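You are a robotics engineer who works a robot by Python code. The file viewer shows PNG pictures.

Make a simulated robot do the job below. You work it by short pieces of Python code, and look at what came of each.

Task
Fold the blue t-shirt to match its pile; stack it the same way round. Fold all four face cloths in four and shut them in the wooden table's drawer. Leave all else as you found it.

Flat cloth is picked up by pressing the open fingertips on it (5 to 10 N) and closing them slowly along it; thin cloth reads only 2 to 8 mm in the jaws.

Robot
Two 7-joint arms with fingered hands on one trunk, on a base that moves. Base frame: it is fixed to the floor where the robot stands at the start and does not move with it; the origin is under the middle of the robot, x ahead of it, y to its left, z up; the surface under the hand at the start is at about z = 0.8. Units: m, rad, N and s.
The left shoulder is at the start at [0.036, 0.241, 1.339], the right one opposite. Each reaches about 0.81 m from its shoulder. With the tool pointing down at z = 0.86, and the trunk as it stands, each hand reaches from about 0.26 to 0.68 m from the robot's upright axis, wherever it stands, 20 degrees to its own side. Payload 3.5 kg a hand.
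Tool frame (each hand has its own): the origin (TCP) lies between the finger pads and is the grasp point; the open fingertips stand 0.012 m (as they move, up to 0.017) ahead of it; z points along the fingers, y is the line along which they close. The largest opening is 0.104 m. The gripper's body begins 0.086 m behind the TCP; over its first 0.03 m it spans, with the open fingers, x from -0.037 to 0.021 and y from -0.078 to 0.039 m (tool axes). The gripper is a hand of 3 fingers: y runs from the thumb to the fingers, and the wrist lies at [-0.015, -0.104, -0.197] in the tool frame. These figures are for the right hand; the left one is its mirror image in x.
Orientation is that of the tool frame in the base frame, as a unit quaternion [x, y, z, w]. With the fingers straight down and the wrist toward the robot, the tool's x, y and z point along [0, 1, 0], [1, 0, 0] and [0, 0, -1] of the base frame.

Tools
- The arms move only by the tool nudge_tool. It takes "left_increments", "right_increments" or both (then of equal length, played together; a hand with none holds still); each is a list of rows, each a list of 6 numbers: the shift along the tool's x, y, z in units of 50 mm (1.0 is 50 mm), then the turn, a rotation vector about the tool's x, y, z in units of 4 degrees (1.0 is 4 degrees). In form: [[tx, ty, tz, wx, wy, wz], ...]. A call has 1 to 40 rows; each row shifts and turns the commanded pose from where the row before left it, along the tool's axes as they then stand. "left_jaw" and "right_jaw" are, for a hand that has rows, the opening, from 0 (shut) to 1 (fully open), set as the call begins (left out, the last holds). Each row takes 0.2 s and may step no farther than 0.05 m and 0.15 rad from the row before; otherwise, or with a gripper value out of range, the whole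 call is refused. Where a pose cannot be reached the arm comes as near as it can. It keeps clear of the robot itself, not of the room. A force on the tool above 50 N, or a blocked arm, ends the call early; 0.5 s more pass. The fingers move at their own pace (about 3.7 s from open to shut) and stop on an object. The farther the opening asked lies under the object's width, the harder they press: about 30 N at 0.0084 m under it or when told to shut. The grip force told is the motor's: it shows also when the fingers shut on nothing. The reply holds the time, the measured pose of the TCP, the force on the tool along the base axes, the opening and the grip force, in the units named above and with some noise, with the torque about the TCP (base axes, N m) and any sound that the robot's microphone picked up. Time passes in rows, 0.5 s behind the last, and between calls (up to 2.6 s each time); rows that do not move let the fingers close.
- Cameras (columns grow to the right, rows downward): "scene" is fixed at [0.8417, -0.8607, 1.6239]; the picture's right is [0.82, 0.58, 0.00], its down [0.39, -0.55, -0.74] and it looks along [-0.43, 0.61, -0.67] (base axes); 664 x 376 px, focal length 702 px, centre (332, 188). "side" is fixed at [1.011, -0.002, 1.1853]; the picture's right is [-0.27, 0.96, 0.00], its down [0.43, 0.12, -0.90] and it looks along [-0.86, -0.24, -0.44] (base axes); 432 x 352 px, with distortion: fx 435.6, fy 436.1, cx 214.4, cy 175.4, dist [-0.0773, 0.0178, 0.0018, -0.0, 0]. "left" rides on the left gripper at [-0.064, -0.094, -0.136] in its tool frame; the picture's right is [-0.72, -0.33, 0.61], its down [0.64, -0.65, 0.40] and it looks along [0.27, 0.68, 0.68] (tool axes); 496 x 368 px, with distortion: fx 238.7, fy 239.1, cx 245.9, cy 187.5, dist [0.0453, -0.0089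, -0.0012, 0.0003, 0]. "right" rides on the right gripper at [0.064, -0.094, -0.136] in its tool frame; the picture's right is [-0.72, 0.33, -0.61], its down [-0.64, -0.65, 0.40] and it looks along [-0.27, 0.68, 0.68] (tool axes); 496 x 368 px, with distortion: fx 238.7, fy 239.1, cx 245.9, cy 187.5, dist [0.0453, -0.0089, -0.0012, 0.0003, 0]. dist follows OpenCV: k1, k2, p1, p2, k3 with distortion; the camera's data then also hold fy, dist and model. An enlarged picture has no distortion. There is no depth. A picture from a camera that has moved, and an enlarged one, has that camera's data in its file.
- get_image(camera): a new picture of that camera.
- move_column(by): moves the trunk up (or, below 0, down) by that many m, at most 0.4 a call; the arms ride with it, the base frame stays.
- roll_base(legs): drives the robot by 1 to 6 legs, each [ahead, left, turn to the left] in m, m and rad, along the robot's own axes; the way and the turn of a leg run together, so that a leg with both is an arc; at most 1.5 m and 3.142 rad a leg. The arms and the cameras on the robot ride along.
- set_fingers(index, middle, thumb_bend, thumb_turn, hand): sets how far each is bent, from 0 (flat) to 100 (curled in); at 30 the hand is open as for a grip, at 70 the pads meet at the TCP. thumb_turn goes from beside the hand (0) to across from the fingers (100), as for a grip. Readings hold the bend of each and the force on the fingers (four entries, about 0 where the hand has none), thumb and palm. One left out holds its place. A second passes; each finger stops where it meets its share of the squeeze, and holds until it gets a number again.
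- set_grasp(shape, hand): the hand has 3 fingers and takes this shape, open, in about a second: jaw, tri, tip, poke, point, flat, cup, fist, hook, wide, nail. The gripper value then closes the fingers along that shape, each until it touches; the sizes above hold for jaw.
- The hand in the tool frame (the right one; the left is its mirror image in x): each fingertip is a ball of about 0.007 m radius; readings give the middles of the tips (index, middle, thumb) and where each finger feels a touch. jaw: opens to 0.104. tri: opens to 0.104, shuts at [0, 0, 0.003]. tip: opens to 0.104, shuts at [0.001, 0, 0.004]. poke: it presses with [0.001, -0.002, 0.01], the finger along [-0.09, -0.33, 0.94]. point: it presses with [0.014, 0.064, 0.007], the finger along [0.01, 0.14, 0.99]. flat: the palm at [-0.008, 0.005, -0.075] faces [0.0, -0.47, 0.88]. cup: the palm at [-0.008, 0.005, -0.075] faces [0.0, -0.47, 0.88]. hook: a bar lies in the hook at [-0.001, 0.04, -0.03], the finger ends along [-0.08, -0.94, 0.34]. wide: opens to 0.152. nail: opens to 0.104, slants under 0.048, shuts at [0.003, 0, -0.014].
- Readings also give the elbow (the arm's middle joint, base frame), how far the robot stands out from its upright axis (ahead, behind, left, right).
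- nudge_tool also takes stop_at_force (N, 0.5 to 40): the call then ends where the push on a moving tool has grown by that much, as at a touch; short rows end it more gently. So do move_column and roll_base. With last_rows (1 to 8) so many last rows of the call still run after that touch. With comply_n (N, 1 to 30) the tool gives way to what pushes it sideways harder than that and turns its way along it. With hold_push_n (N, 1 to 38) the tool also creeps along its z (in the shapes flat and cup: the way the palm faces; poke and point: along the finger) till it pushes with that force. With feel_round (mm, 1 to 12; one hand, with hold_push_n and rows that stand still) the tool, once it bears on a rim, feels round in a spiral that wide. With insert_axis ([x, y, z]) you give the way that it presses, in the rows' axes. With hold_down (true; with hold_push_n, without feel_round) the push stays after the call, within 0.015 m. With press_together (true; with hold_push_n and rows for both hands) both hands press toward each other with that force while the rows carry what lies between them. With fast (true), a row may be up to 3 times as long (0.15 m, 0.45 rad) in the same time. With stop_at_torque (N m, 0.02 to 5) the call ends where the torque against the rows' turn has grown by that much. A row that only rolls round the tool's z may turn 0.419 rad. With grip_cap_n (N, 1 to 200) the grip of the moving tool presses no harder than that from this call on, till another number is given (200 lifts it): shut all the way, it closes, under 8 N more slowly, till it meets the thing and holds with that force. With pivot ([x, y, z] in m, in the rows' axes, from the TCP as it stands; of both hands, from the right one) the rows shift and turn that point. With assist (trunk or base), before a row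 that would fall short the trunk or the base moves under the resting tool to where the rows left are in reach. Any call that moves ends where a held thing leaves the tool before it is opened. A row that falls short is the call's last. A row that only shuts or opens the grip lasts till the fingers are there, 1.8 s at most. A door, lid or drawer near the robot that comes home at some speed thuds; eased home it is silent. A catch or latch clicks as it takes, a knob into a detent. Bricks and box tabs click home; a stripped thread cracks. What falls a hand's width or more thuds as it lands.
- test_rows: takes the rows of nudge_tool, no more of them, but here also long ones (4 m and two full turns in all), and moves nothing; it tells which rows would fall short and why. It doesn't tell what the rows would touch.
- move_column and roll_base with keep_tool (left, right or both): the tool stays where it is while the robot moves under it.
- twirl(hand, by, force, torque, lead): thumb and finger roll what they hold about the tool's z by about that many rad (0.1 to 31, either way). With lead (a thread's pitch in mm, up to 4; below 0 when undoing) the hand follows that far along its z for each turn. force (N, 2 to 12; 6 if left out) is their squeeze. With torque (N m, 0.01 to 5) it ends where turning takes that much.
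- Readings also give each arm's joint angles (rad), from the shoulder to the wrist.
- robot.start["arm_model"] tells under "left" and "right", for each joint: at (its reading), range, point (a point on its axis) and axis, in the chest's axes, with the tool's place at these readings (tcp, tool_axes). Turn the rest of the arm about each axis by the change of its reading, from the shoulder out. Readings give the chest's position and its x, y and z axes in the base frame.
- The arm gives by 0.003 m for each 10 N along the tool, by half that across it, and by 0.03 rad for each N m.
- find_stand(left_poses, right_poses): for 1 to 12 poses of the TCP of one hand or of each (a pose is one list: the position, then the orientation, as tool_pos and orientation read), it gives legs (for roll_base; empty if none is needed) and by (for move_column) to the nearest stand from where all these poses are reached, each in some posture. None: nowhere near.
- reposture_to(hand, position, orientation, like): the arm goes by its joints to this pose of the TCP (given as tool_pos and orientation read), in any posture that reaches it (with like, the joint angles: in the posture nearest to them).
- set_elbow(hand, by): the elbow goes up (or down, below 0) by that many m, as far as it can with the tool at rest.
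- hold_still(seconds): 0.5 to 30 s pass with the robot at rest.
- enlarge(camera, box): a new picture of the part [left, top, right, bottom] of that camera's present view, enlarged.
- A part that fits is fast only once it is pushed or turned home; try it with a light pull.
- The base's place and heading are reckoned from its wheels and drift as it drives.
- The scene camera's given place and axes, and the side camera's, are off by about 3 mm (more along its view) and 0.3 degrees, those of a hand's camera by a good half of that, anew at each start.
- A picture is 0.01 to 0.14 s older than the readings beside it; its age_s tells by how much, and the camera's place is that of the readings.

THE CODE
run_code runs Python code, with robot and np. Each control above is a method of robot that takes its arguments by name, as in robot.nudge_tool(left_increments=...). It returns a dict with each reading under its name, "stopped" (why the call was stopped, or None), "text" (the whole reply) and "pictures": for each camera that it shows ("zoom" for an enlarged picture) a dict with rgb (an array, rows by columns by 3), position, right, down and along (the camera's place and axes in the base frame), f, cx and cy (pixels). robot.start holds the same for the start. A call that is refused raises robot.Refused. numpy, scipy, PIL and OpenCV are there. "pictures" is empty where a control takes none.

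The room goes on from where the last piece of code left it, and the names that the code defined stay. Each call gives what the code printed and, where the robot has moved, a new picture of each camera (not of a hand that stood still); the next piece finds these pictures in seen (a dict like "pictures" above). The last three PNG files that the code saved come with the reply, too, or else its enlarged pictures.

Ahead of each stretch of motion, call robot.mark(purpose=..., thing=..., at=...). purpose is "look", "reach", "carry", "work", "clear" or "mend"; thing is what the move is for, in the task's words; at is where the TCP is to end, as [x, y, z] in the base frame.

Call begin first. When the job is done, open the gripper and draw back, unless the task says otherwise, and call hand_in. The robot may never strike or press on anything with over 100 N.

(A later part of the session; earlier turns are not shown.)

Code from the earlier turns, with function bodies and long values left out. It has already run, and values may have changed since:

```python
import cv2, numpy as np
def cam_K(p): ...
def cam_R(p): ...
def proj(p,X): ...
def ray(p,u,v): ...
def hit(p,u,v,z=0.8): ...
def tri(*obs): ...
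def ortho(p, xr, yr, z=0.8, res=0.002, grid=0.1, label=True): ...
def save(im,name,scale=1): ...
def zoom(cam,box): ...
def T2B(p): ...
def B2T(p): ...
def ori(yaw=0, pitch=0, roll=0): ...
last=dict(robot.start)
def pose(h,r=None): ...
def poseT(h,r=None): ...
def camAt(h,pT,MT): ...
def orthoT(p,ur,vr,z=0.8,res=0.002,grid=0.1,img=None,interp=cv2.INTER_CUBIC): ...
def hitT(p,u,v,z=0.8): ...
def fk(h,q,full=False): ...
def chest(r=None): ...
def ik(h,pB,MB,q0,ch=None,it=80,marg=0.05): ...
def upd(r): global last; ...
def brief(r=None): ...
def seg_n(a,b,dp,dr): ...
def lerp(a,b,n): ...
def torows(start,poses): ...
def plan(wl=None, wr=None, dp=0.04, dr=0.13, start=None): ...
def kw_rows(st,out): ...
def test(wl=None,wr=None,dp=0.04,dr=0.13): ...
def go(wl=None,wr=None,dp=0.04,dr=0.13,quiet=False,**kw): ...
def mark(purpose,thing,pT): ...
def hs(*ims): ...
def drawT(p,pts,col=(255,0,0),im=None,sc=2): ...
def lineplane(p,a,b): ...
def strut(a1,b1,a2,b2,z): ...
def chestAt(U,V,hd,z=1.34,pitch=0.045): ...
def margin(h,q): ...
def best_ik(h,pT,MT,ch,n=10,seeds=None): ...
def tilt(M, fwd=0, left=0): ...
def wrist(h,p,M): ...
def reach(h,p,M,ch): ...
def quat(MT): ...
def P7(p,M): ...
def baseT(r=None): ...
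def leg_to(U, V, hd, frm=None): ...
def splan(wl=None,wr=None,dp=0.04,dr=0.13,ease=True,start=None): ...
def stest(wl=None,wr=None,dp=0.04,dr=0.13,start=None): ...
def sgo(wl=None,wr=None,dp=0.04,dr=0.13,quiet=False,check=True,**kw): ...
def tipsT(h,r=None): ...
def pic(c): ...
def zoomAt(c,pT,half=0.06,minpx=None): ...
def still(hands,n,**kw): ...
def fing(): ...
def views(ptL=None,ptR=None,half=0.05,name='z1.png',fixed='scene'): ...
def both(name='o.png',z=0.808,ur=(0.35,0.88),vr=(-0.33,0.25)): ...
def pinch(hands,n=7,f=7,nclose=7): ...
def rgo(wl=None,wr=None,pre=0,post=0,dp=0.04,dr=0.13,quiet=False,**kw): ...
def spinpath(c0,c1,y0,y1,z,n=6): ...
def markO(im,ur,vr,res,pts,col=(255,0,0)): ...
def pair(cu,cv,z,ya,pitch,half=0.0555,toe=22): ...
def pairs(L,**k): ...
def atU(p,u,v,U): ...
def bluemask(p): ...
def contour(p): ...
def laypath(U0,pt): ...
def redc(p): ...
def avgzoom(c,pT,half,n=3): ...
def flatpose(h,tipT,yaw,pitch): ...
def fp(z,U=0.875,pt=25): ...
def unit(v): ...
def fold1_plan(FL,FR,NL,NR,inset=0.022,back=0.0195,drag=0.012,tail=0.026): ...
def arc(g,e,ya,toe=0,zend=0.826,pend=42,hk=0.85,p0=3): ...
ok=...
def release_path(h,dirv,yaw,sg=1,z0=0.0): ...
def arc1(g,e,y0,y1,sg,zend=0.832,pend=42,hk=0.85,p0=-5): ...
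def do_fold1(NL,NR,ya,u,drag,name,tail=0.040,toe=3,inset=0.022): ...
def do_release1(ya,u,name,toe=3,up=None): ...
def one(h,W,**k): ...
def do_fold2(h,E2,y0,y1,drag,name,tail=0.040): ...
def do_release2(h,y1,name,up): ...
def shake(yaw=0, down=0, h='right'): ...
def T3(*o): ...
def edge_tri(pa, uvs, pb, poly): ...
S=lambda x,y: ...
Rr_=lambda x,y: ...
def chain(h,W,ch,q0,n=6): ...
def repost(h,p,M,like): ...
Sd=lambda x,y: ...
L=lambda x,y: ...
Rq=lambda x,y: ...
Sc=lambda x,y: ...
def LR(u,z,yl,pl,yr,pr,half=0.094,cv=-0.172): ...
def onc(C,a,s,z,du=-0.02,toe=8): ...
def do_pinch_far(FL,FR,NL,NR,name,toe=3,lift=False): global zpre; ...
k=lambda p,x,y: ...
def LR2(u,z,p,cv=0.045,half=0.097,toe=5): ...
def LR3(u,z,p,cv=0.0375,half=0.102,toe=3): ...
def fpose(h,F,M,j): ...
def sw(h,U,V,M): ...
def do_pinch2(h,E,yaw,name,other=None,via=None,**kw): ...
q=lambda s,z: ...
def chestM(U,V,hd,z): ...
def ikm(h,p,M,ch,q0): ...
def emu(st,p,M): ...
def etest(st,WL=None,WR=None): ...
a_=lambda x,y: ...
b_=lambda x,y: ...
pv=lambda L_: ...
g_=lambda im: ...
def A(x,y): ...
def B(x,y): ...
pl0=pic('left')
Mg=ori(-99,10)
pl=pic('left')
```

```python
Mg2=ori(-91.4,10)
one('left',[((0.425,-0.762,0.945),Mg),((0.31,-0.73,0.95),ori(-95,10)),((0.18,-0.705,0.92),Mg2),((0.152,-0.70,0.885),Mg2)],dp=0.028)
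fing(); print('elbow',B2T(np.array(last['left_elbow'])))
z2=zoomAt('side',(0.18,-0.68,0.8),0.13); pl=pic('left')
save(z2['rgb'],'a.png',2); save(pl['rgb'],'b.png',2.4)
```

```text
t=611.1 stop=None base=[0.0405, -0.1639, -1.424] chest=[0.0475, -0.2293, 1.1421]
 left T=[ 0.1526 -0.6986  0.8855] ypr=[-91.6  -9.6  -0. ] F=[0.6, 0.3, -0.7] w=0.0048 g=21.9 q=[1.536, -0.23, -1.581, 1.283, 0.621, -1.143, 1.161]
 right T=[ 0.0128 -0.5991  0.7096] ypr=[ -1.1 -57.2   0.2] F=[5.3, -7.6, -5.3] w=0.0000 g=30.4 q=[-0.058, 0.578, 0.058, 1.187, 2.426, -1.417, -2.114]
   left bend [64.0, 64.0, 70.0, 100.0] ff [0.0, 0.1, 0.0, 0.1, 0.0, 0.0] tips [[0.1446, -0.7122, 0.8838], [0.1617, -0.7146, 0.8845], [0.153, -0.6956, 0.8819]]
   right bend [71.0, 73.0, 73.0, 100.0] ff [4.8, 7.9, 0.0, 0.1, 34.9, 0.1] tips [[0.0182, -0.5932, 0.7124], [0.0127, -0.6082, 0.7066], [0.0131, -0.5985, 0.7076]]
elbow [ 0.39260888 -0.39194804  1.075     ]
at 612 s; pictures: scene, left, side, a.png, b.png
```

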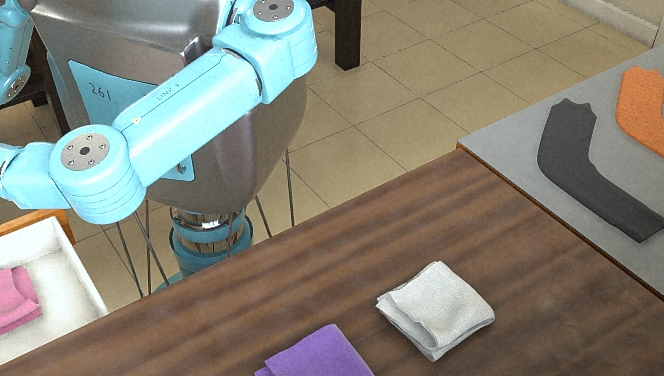

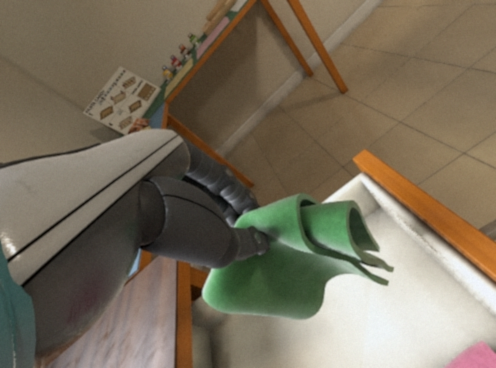

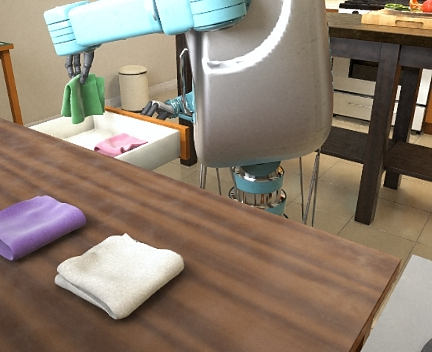

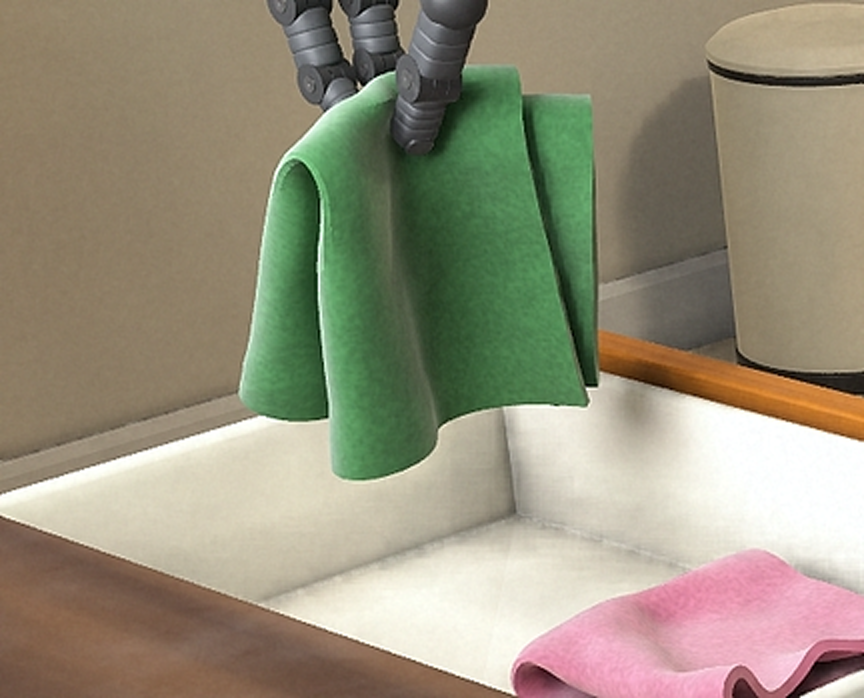

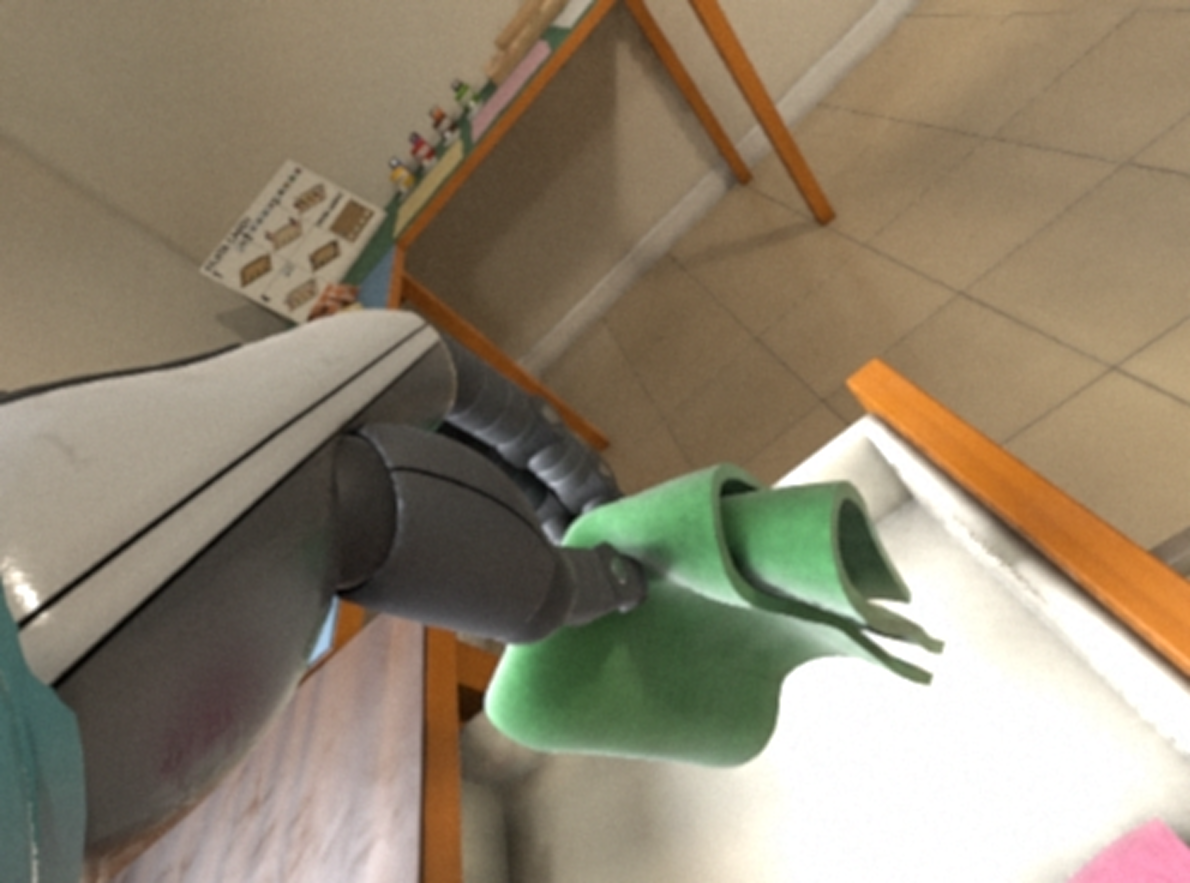

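```python
off=np.array([-0.018,0,0])
def sh(p): 
    q=dict(p); q['position']=T2B(B2T(p['position'])+off); return q
zs=sh(z2)
print('near +U',T3((zs,365/2,478/2),(pl,748/2.4,765/2.4)))
print('near -U outer',T3((zs,587/2,404/2),(pl,930/2.4,682/2.4)))
print('near -U inner',T3((zs,597/2,386/2),(pl,942/2.4,648/2.4)))
print('far +U',[ (z,hitT(zs,245/2,405/2,z).round(3)) for z in (0.76,0.77,0.78)])
Ma=ori(-91.4,24)
Wg=[((0.156,-0.712,0.858),ori(-91.4,15)),((0.157,-0.742,0.835),ori(-91.4,22)),((0.157,-0.765,0.815),Ma),((0.157,-0.735,0.797),Ma),((0.157,-0.695,0.775),ori(-91.4,20)),((0.157,-0.662,0.742),ori(-91.4,15))]
stest(Wg+[((0.157,-0.648,0.71),ori(-91.4,12))],dp=0.016)
```

```text
near +U (array([ 0.1931, -0.6869,  0.7588]), 0.0024)
near -U outer (array([ 0.1094, -0.6683,  0.7697]), 0.0023)
near -U inner (array([ 0.0987, -0.6741,  0.7727]), 0.0021)
far +U [(0.76, array([ 0.168, -0.794,  0.76 ])), (0.77, array([ 0.186, -0.767,  0.77 ])), (0.78, array([ 0.204, -0.741,  0.78 ]))]
19 rows: ['every row is in reach']
at 612 s; pictures: scene, side
```

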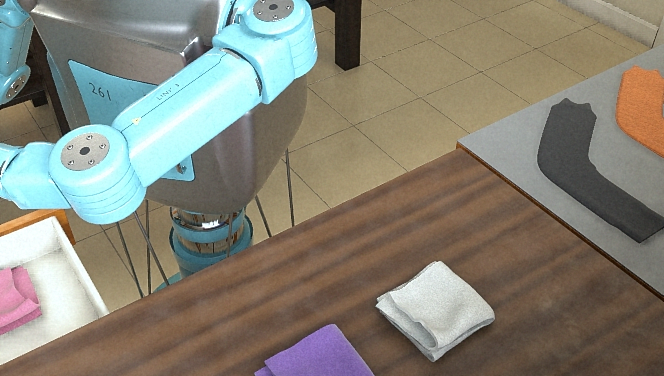

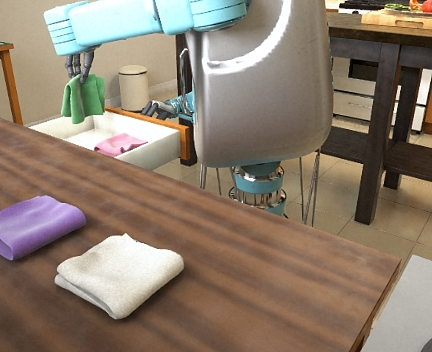

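```python
Wg=[((0.156,-0.705,0.856),ori(-91.4,14)),((0.157,-0.742,0.835),ori(-91.4,22)),((0.157,-0.770,0.813),Ma),((0.157,-0.732,0.799),Ma),((0.157,-0.694,0.781),ori(-91.4,21)),((0.157,-0.664,0.750),ori(-91.4,16))]
one('left',Wg,dp=0.016)
fing(); print('elbow',B2T(np.array(last['left_elbow'])))
z2=zoomAt('side',(0.18,-0.68,0.73),0.12); pl=pic('left')
save(z2['rgb'],'a.png',2); save(pl['rgb'],'b.png',2.4)
```

```text
t=615.5 stop=None base=[0.0405, -0.1639, -1.424] chest=[0.0474, -0.2295, 1.1421]
 left T=[ 0.157  -0.6637  0.7501] ypr=[-91.5 -16.    0.2] F=[-1.3, 0.8, -1.3] w=0.0043 g=21.9 q=[1.089, -0.143, -1.593, 1.3, 0.044, -1.03, 1.25]
 right T=[ 0.0128 -0.5991  0.7093] ypr=[ -1.1 -57.2   0.2] F=[5.3, -7.7, -5.9] w=0.0000 g=30.1 q=[-0.058, 0.578, 0.058, 1.185, 2.426, -1.417, -2.115]
   left bend [64.0, 64.0, 70.0, 100.0] ff [0.0, 0.1, 0.0, 0.1, 0.0, 0.1] tips [[0.1491, -0.6774, 0.7499], [0.1662, -0.6796, 0.7509], [0.1574, -0.661, 0.7462]]
   right bend [71.0, 72.0, 74.0, 100.0] ff [6.2, 4.7, 0.1, 0.0, 0.1, 0.0] tips [[0.0182, -0.5932, 0.7121], [0.0123, -0.6092, 0.7065], [0.0132, -0.5979, 0.7089]]
elbow [ 0.39164227 -0.33692926  0.956     ]
at 616 s; pictures: scene, left, side, a.png, b.png
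```

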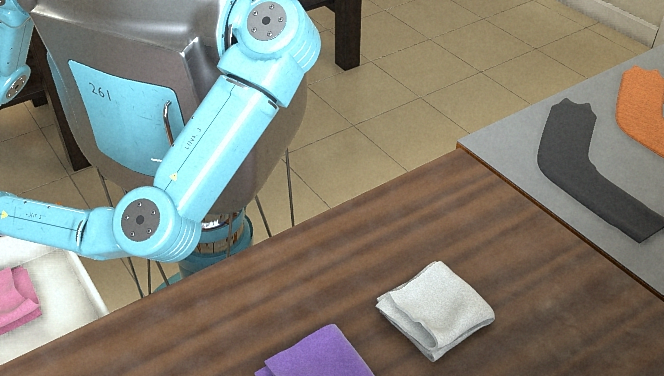

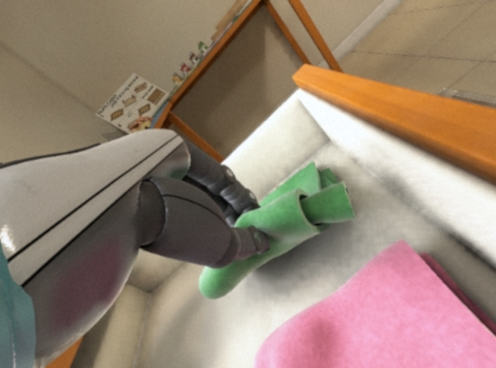

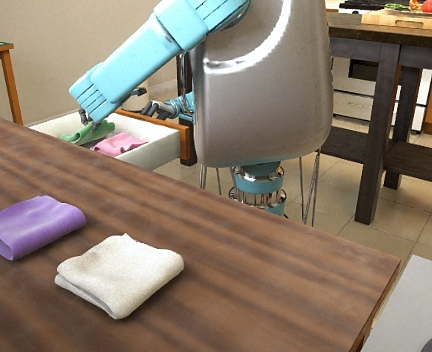

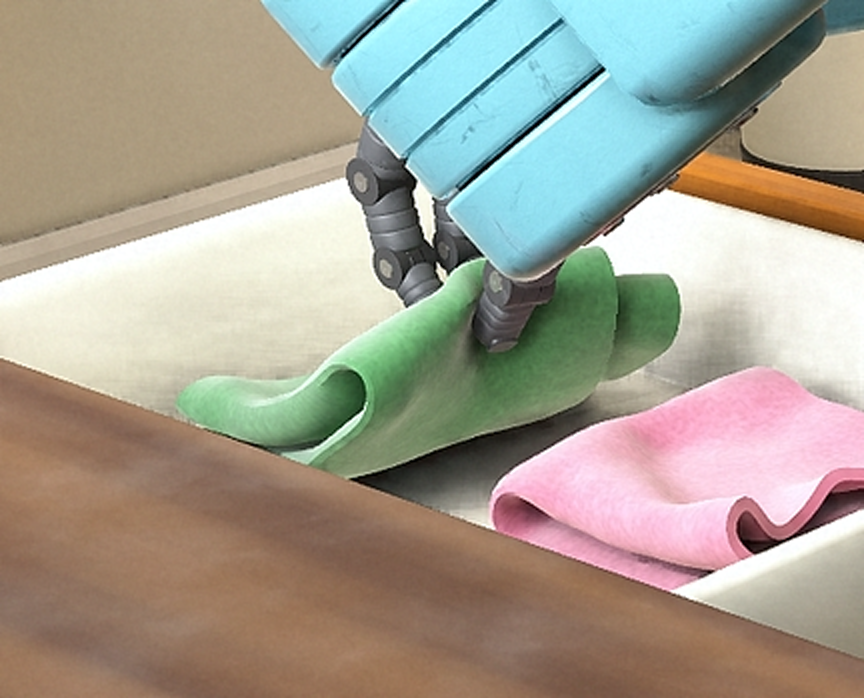

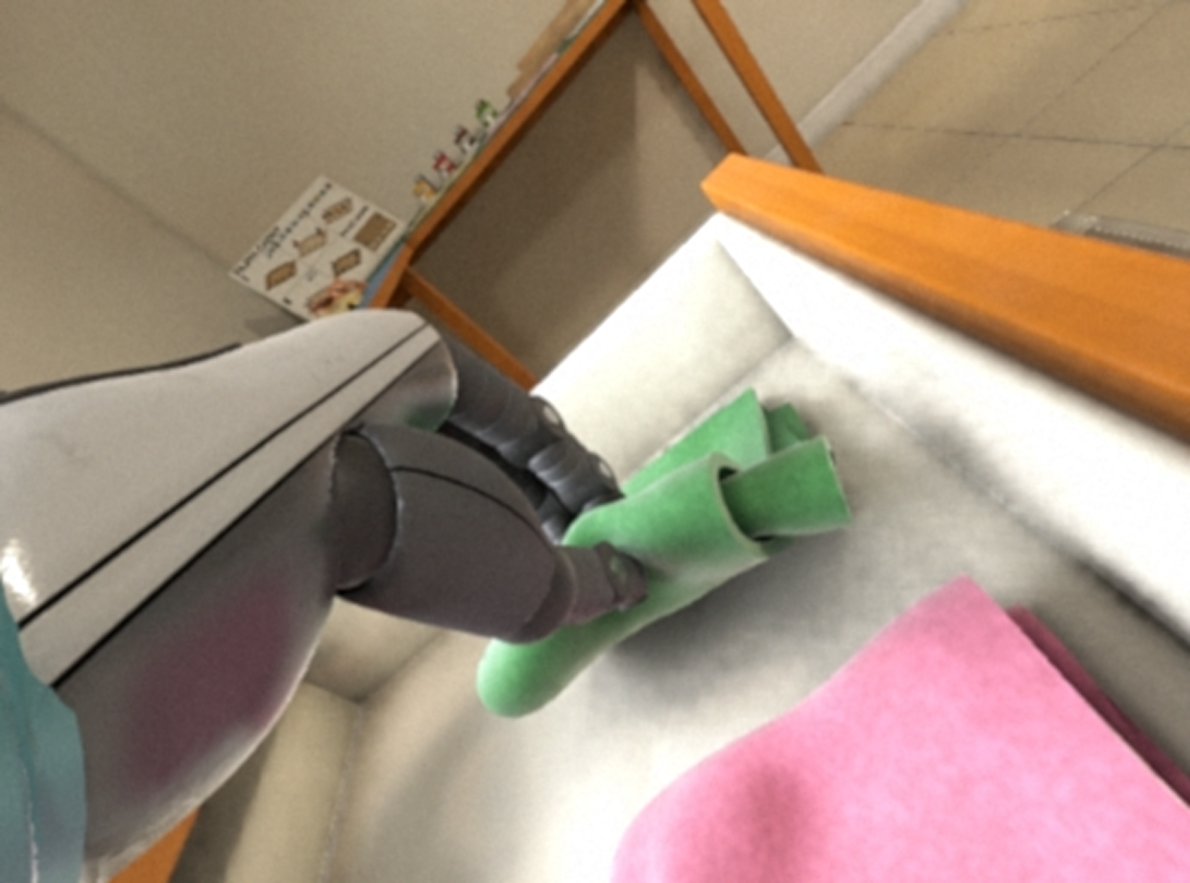

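```python
one('left',[((0.154,-0.651,0.728),ori(-91.4,12)),((0.152,-0.644,0.710),ori(-91.4,9))],dp=0.012,stop_at_force=5)
mark('clear','green face cloth',(0.16,-0.64,0.82))
still(['left'],4,left_jaw=0.27); fing(); print('elbow',B2T(np.array(last['left_elbow'])))
p,Mc=poseT('left')
one('left',[(p+[0,0.004,0.04],ori(-91.4,6)),((0.185,-0.61,0.83),ori(-91,0))],dp=0.03,quiet=True)
pl0=pic('left'); z2=zoomAt('side',(0.18,-0.64,0.72),0.12)
save(z2['rgb'],'a.png',2); save(pl0['rgb'],'b.png',2.4)
save(orthoT(pl0,(0.0,0.44),(-0.84,-0.40),z=0.705,res=0.000625,grid=0.04),'c.png')
```

```text
t=617.9 stop=None base=[0.0406, -0.1639, -1.424] chest=[0.0476, -0.2291, 1.1421]
 left T=[ 0.1518 -0.6446  0.7112] ypr=[-91.4  -9.4  -0.1] F=[0.1, 0.0, 2.4] w=0.0045 g=21.6 q=[1.042, -0.173, -1.599, 1.211, 0.124, -1.011, 1.197]
 right T=[ 0.0131 -0.598   0.7091] ypr=[ -1.  -57.2   0.4] F=[6.2, -5.9, -6.0] w=0.0000 g=30.5 q=[-0.059, 0.578, 0.056, 1.187, 2.424, -1.417, -2.115]
   left bend [59.0, 58.0, 58.0, 100.0] ff [0.0, 0.0, 0.1, 0.0, 0.0, 0.0] tips [[0.1445, -0.6669, 0.7101], [0.1628, -0.6675, 0.7089], [0.1522, -0.6223, 0.7041]]
   right bend [71.0, 73.0, 74.0, 100.0] ff [5.8, 6.2, 0.0, 0.0, 0.1, 0.1] tips [[0.0184, -0.5923, 0.7126], [0.0132, -0.609, 0.7054], [0.0141, -0.5983, 0.7076]]
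elbow [ 0.37915839 -0.33191401  0.946     ]
at 621 s; pictures: scene, left, side, a.png, b.png, c.png
```

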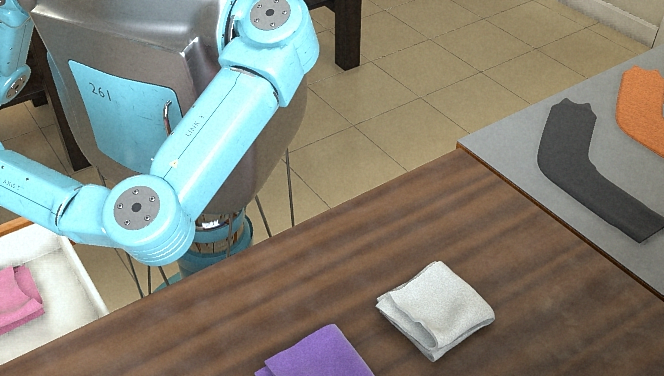

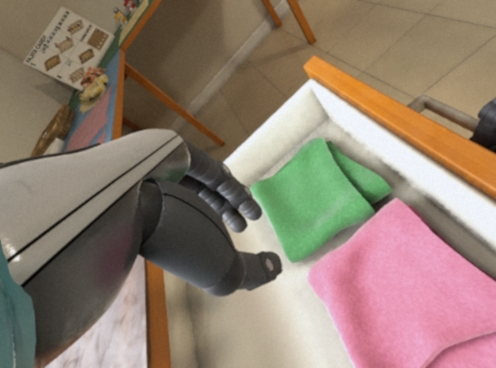

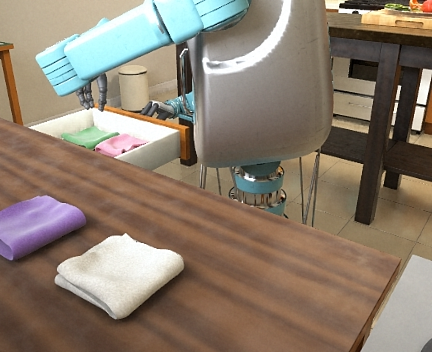

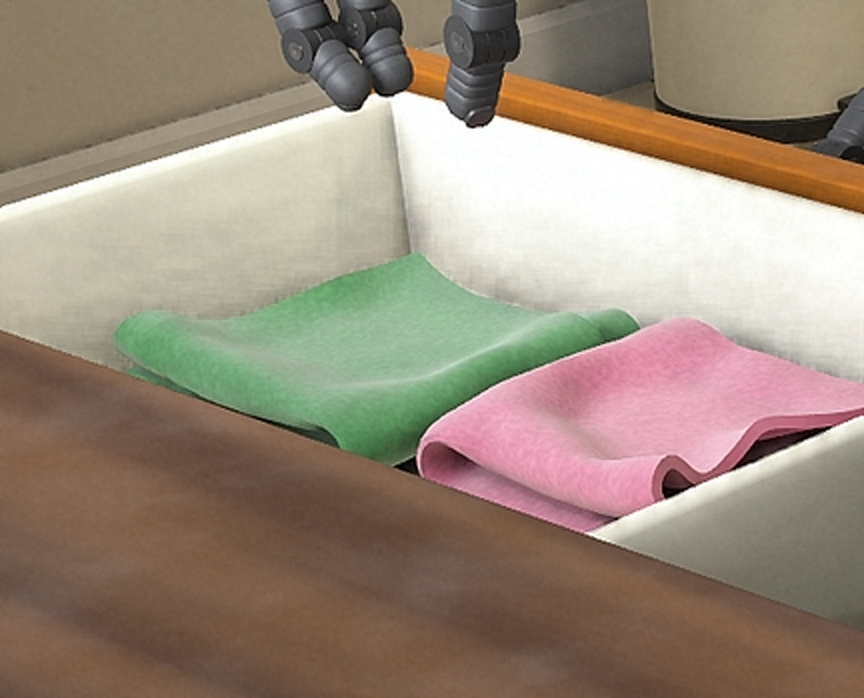

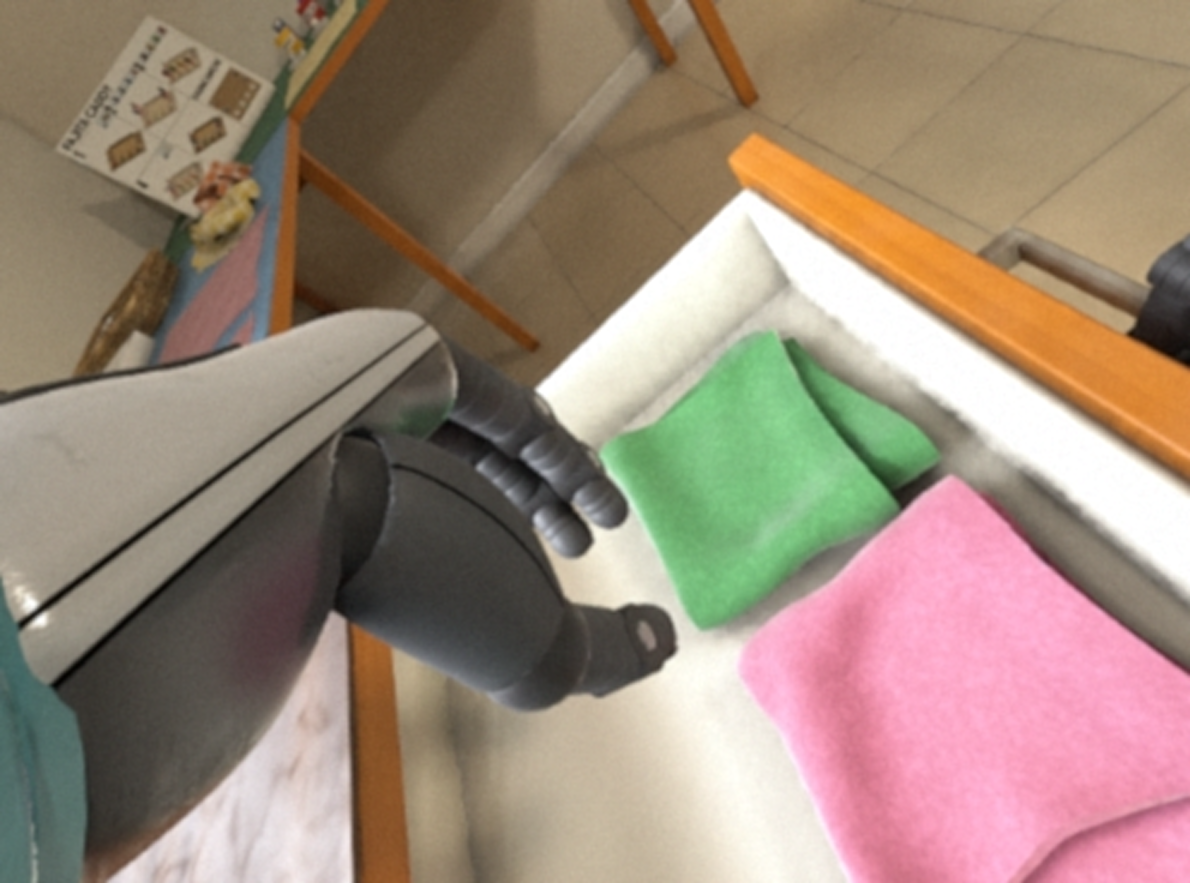

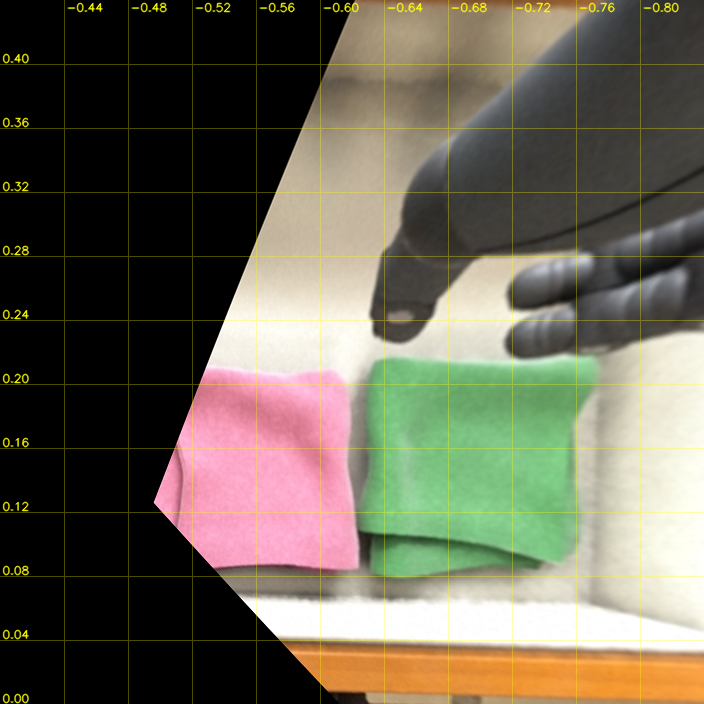

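```python
Mp=ori(-90,10)
W=[((0.28,-0.53,0.91),ori(-90,2)),((0.48,-0.33,0.92),ori(-90,6)),((0.615,-0.17,0.89),Mp)]
ok=stest(W+[((0.63,-0.177,0.815),Mp),((0.63,-0.18,0.95),Mp),((0.45,-0.5,0.95),Mp),((0.285,-0.70,0.89),Mp)],dp=0.048)
if ok:
    mark('reach','purple face cloth',(0.63,-0.177,0.815))
    one('left',W,dp=0.045,left_jaw=0.37); print('elbow',B2T(np.array(last['left_elbow'])))
    pl=pic('left'); save(pl['rgb'],'b.png',2.4)
    save(orthoT(pl,(0.48,0.80),(-0.38,-0.06),z=0.81,res=0.0005,grid=0.02),'c.png')
    save(hs(zoomAt('scene',(0.64,-0.2,0.82),0.1)['rgb'],zoomAt('side',(0.64,-0.2,0.83),0.1)['rgb']),'a.png',1.3)
```

```text
Traceback (most recent call last):
  File "code201", line 3, in <module>
    ok=stest(W+[((0.63,-0.177,0.815),Mp),((0.63,-0.18,0.95),Mp),((0.45,-0.5,0.95),Mp),((0.285,-0.70,0.89),Mp)],dp=0.048)
  File "code16", line 31, in stest
    st,out=splan(wl,wr,dp,dr); r=robot.test_rows(**kw_rows(st,out)); t=r['text'].split('\n'); print(len(next(iter(out.values()))),'rows:',[x for x in t if 'fingertips' not in x]); return 'every row is in reach' in r['text']
                                 ~~~~~~~~~~~~~~~^^^^^^^^^^^^^^^^^^^
Refused: the rows must be a list of 1 to 40 entries
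at 621 s; pictures: none, as the robot has not moved
```

```python
ok=stest(W+[((0.63,-0.177,0.815),Mp),((0.63,-0.18,0.95),Mp),((0.45,-0.5,0.95),Mp)],dp=0.048)
if ok:
    mark('reach','purple face cloth',(0.63,-0.177,0.815))
    one('left',W,dp=0.045,left_jaw=0.37); print('elbow',B2T(np.array(last['left_elbow'])))
    pl=pic('left'); save(pl['rgb'],'b.png',2.4)
    save(orthoT(pl,(0.48,0.80),(-0.38,-0.06),z=0.81,res=0.0005,grid=0.02),'c.png')
    save(hs(zoomAt('scene',(0.64,-0.2,0.82),0.1)['rgb'],zoomAt('side',(0.64,-0.2,0.83),0.1)['rgb']),'a.png',1.3)
```

```text
Traceback (most recent call last):
  File "code202", line 1, in <module>
    ok=stest(W+[((0.63,-0.177,0.815),Mp),((0.63,-0.18,0.95),Mp),((0.45,-0.5,0.95),Mp)],dp=0.048)
  File "code16", line 31, in stest
    st,out=splan(wl,wr,dp,dr); r=robot.test_rows(**kw_rows(st,out)); t=r['text'].split('\n'); print(len(next(iter(out.values()))),'rows:',[x for x in t if 'fingertips' not in x]); return 'every row is in reach' in r['text']
                                 ~~~~~~~~~~~~~~~^^^^^^^^^^^^^^^^^^^
Refused: the rows must be a list of 1 to 40 entries
at 621 s; pictures: none, as the robot has not moved
```

```python
ok=stest(W+[((0.63,-0.177,0.815),Mp)],dp=0.048)
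if ok:
    mark('reach','purple face cloth',(0.63,-0.177,0.815))
    one('left',W,dp=0.045,left_jaw=0.37); print('elbow',B2T(np.array(last['left_elbow'])))
    pl=pic('left'); save(pl['rgb'],'b.png',2.4)
    save(orthoT(pl,(0.48,0.80),(-0.38,-0.06),z=0.81,res=0.0005,grid=0.02),'c.png')
    save(hs(zoomAt('scene',(0.64,-0.2,0.82),0.1)['rgb'],zoomAt('side',(0.64,-0.2,0.83),0.1)['rgb']),'a.png',1.3)
```

```text
20 rows: ['left hand would fall short: row 8, 9, 10, 11, 12, 13, 14, 15, 16, 17 (row 8: joint 4 at its end (1 is at the shoulder); short by 0.014 m and 0.0 rad; another posture of the arm reaches the last pose; with assist the robot looks for a place from which the rows are in reach)']
at 621 s; pictures: scene, side
```

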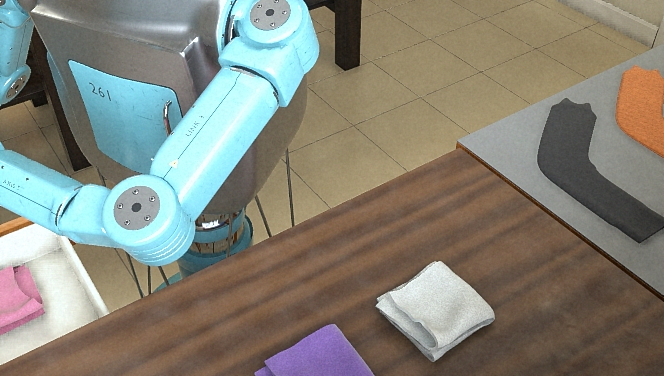

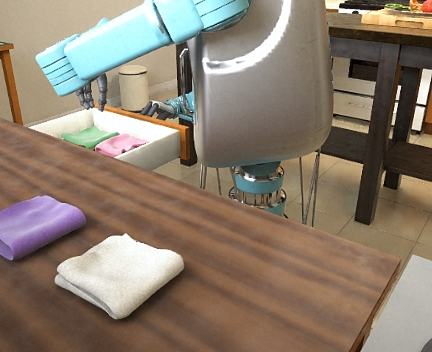

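```python
W=[((0.29,-0.575,0.89),ori(-90,2)),((0.51,-0.47,0.90),ori(-90,5)),((0.625,-0.30,0.895),ori(-90,8)),((0.632,-0.172,0.875),Mp)]
ok=stest(W+[((0.632,-0.177,0.815),Mp)],dp=0.048)
if ok:
    mark('reach','purple face cloth',(0.63,-0.177,0.815))
    one('left',W,dp=0.045,left_jaw=0.37); print('elbow',B2T(np.array(last['left_elbow'])))
    pl=pic('left'); save(pl['rgb'],'b.png',2.4)
    save(orthoT(pl,(0.48,0.80),(-0.38,-0.06),z=0.81,res=0.0005,grid=0.02),'c.png')
    save(hs(zoomAt('scene',(0.64,-0.2,0.82),0.1)['rgb'],zoomAt('side',(0.64,-0.2,0.83),0.1)['rgb']),'a.png',1.3)
```

```text
21 rows: ['every row is in reach']
t=625.4 stop=None base=[0.0405, -0.1639, -1.424] chest=[0.0476, -0.2297, 1.1411]
 left T=[ 0.63   -0.1697  0.8747] ypr=[-89.4  -9.8  -0.4] F=[-0.9, 0.1, 0.2] w=0.0378 g=0.1 q=[1.538, 2.253, -1.812, 2.178, 2.25, -0.572, -1.117]
 right T=[ 0.013  -0.5984  0.709 ] ypr=[ -1.1 -57.2   0.4] F=[6.5, -6.3, -6.4] w=0.0000 g=29.9 q=[-0.061, 0.578, 0.059, 1.192, 2.426, -1.414, -2.112]
elbow [0.48459651 0.16562373 1.167     ]
at 625 s; pictures: scene, left, side, b.png, c.png, a.png
```

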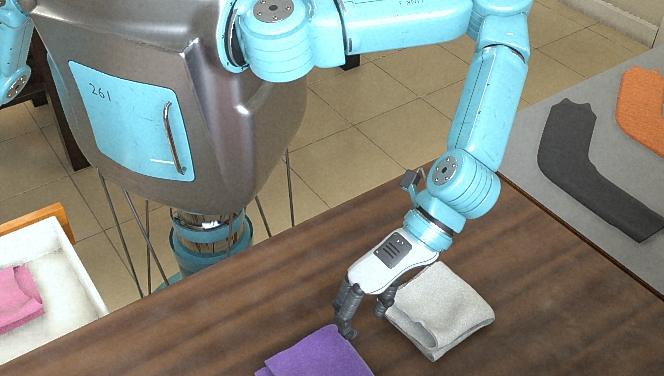

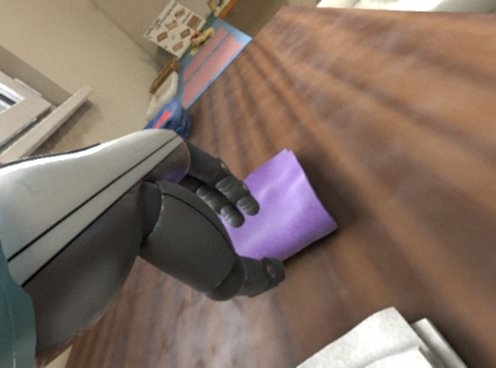

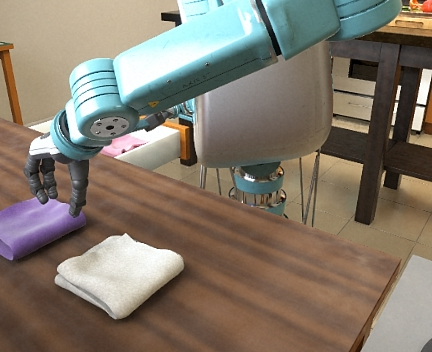

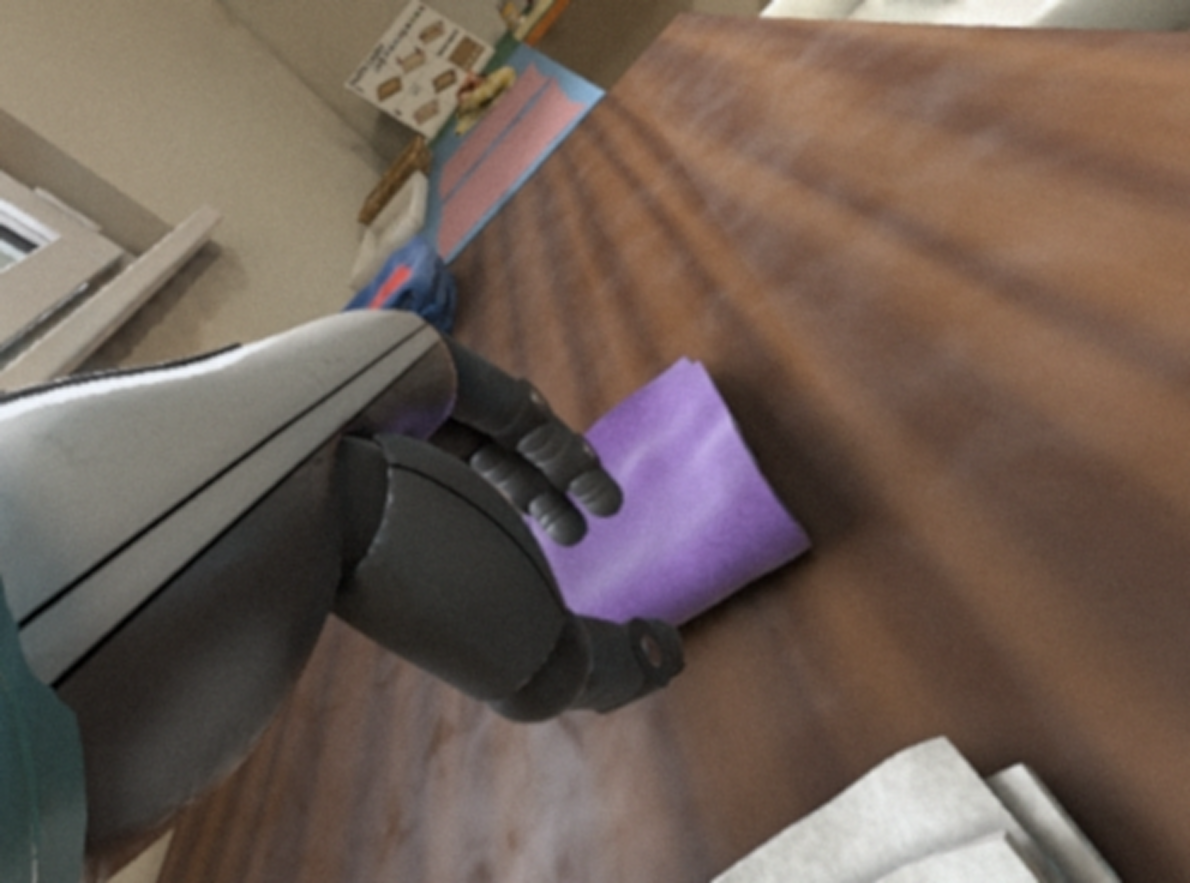

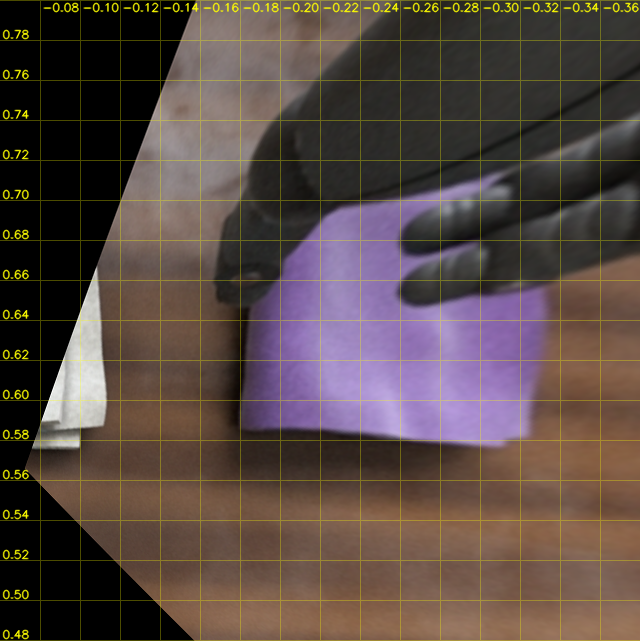

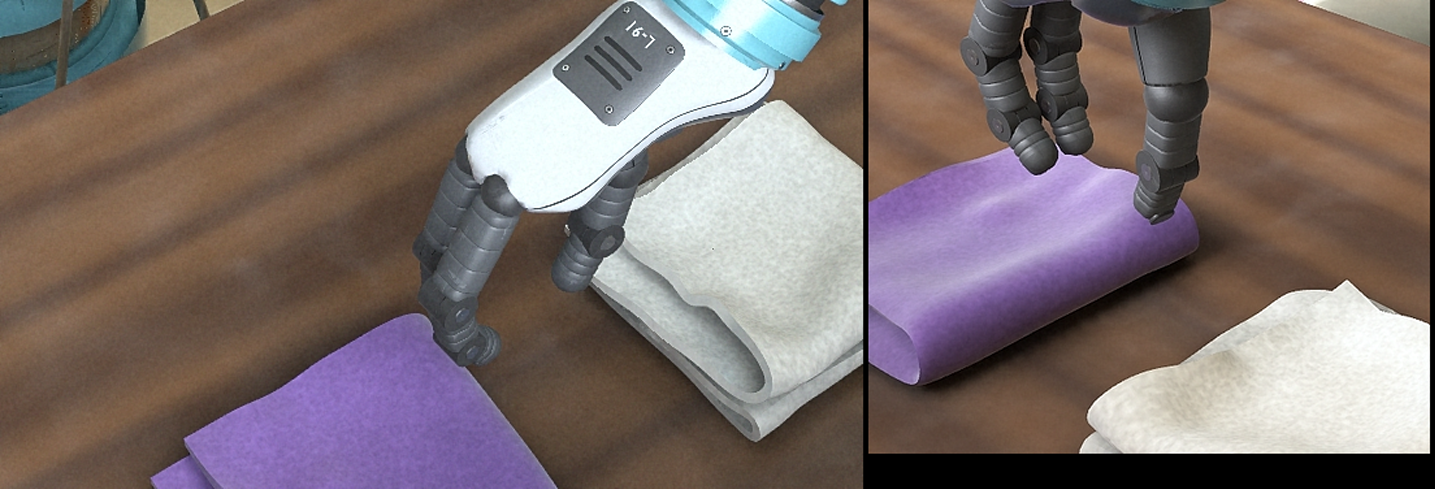

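```python
Mp=ori(-92.5,10)
Wc=[((0.645,-0.205,0.90),Mp),((0.645,-0.25,0.95),Mp),((0.61,-0.42,0.955),Mp),((0.46,-0.60,0.955),Mg2),((0.31,-0.69,0.945),Mg2),((0.283,-0.70,0.885),Mg2)]
ok=stest([((0.645,-0.199,0.82),Mp)]+Wc,dp=0.048)
if ok:
    mark('reach','purple face cloth',(0.645,-0.199,0.815))
    one('left',[((0.642,-0.194,0.85),Mp),((0.645,-0.199,0.820),Mp)],dp=0.02,quiet=True,grip_cap_n=22); fing()
    pinch(['left'],n=6,f=7,nclose=8)
    pl=pic('left'); save(pl['rgb'],'b.png',2.0)
    save(hs(zoomAt('scene',(0.64,-0.2,0.82),0.08)['rgb'],zoomAt('side',(0.64,-0.2,0.83),0.08)['rgb']),'a.png',1.3)
```

```text
23 rows: ['every row is in reach']
   left bend [55.0, 55.0, 55.0, 100.0] ff [0.1, 0.0, 0.0, 0.1, 0.0, 0.1] tips [[0.6373, -0.2244, 0.8205], [0.6552, -0.2255, 0.8206], [0.646, -0.1725, 0.8128]]
   right bend [71.0, 73.0, 74.0, 100.0] ff [5.9, 6.7, 0.1, 0.0, 0.0, 0.0] tips [[0.018, -0.5927, 0.7112], [0.0126, -0.6101, 0.7052], [0.0137, -0.5975, 0.7078]]
press z {'left': np.float64(0.8174)}
t=631.9 stop=None base=[0.0405, -0.1639, -1.424] chest=[0.0471, -0.2295, 1.1411]
 left T=[ 0.645  -0.201   0.8192] ypr=[-92.6 -10.4   0.2] F=[-1.2, -1.2, 7.7] w=0.0104 g=21.7 q=[1.648, 2.053, -2.03, 2.033, 2.279, -0.471, -1.244]
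 right T=[ 0.013  -0.5983  0.709 ] ypr=[ -1.2 -57.2   0.5] F=[7.1, -6.5, -6.1] w=0.0000 g=29.9 q=[-0.061, 0.578, 0.059, 1.194, 2.426, -1.414, -2.112]
   left bend [65.0, 66.0, 68.0, 100.0] ff [0.0, 0.0, 0.0, 0.0, 0.1, 0.0] tips [[0.6378, -0.2138, 0.8178], [0.6545, -0.2155, 0.8182], [0.6446, -0.1954, 0.817]]
   right bend [71.0, 73.0, 74.0, 100.0] ff [6.0, 6.6, 0.0, 0.0, 0.1, 0.0] tips [[0.018, -0.5927, 0.7112], [0.0125, -0.6101, 0.7052], [0.0136, -0.5974, 0.7078]]
at 632 s; pictures: scene, left, side, b.png, a.png
```

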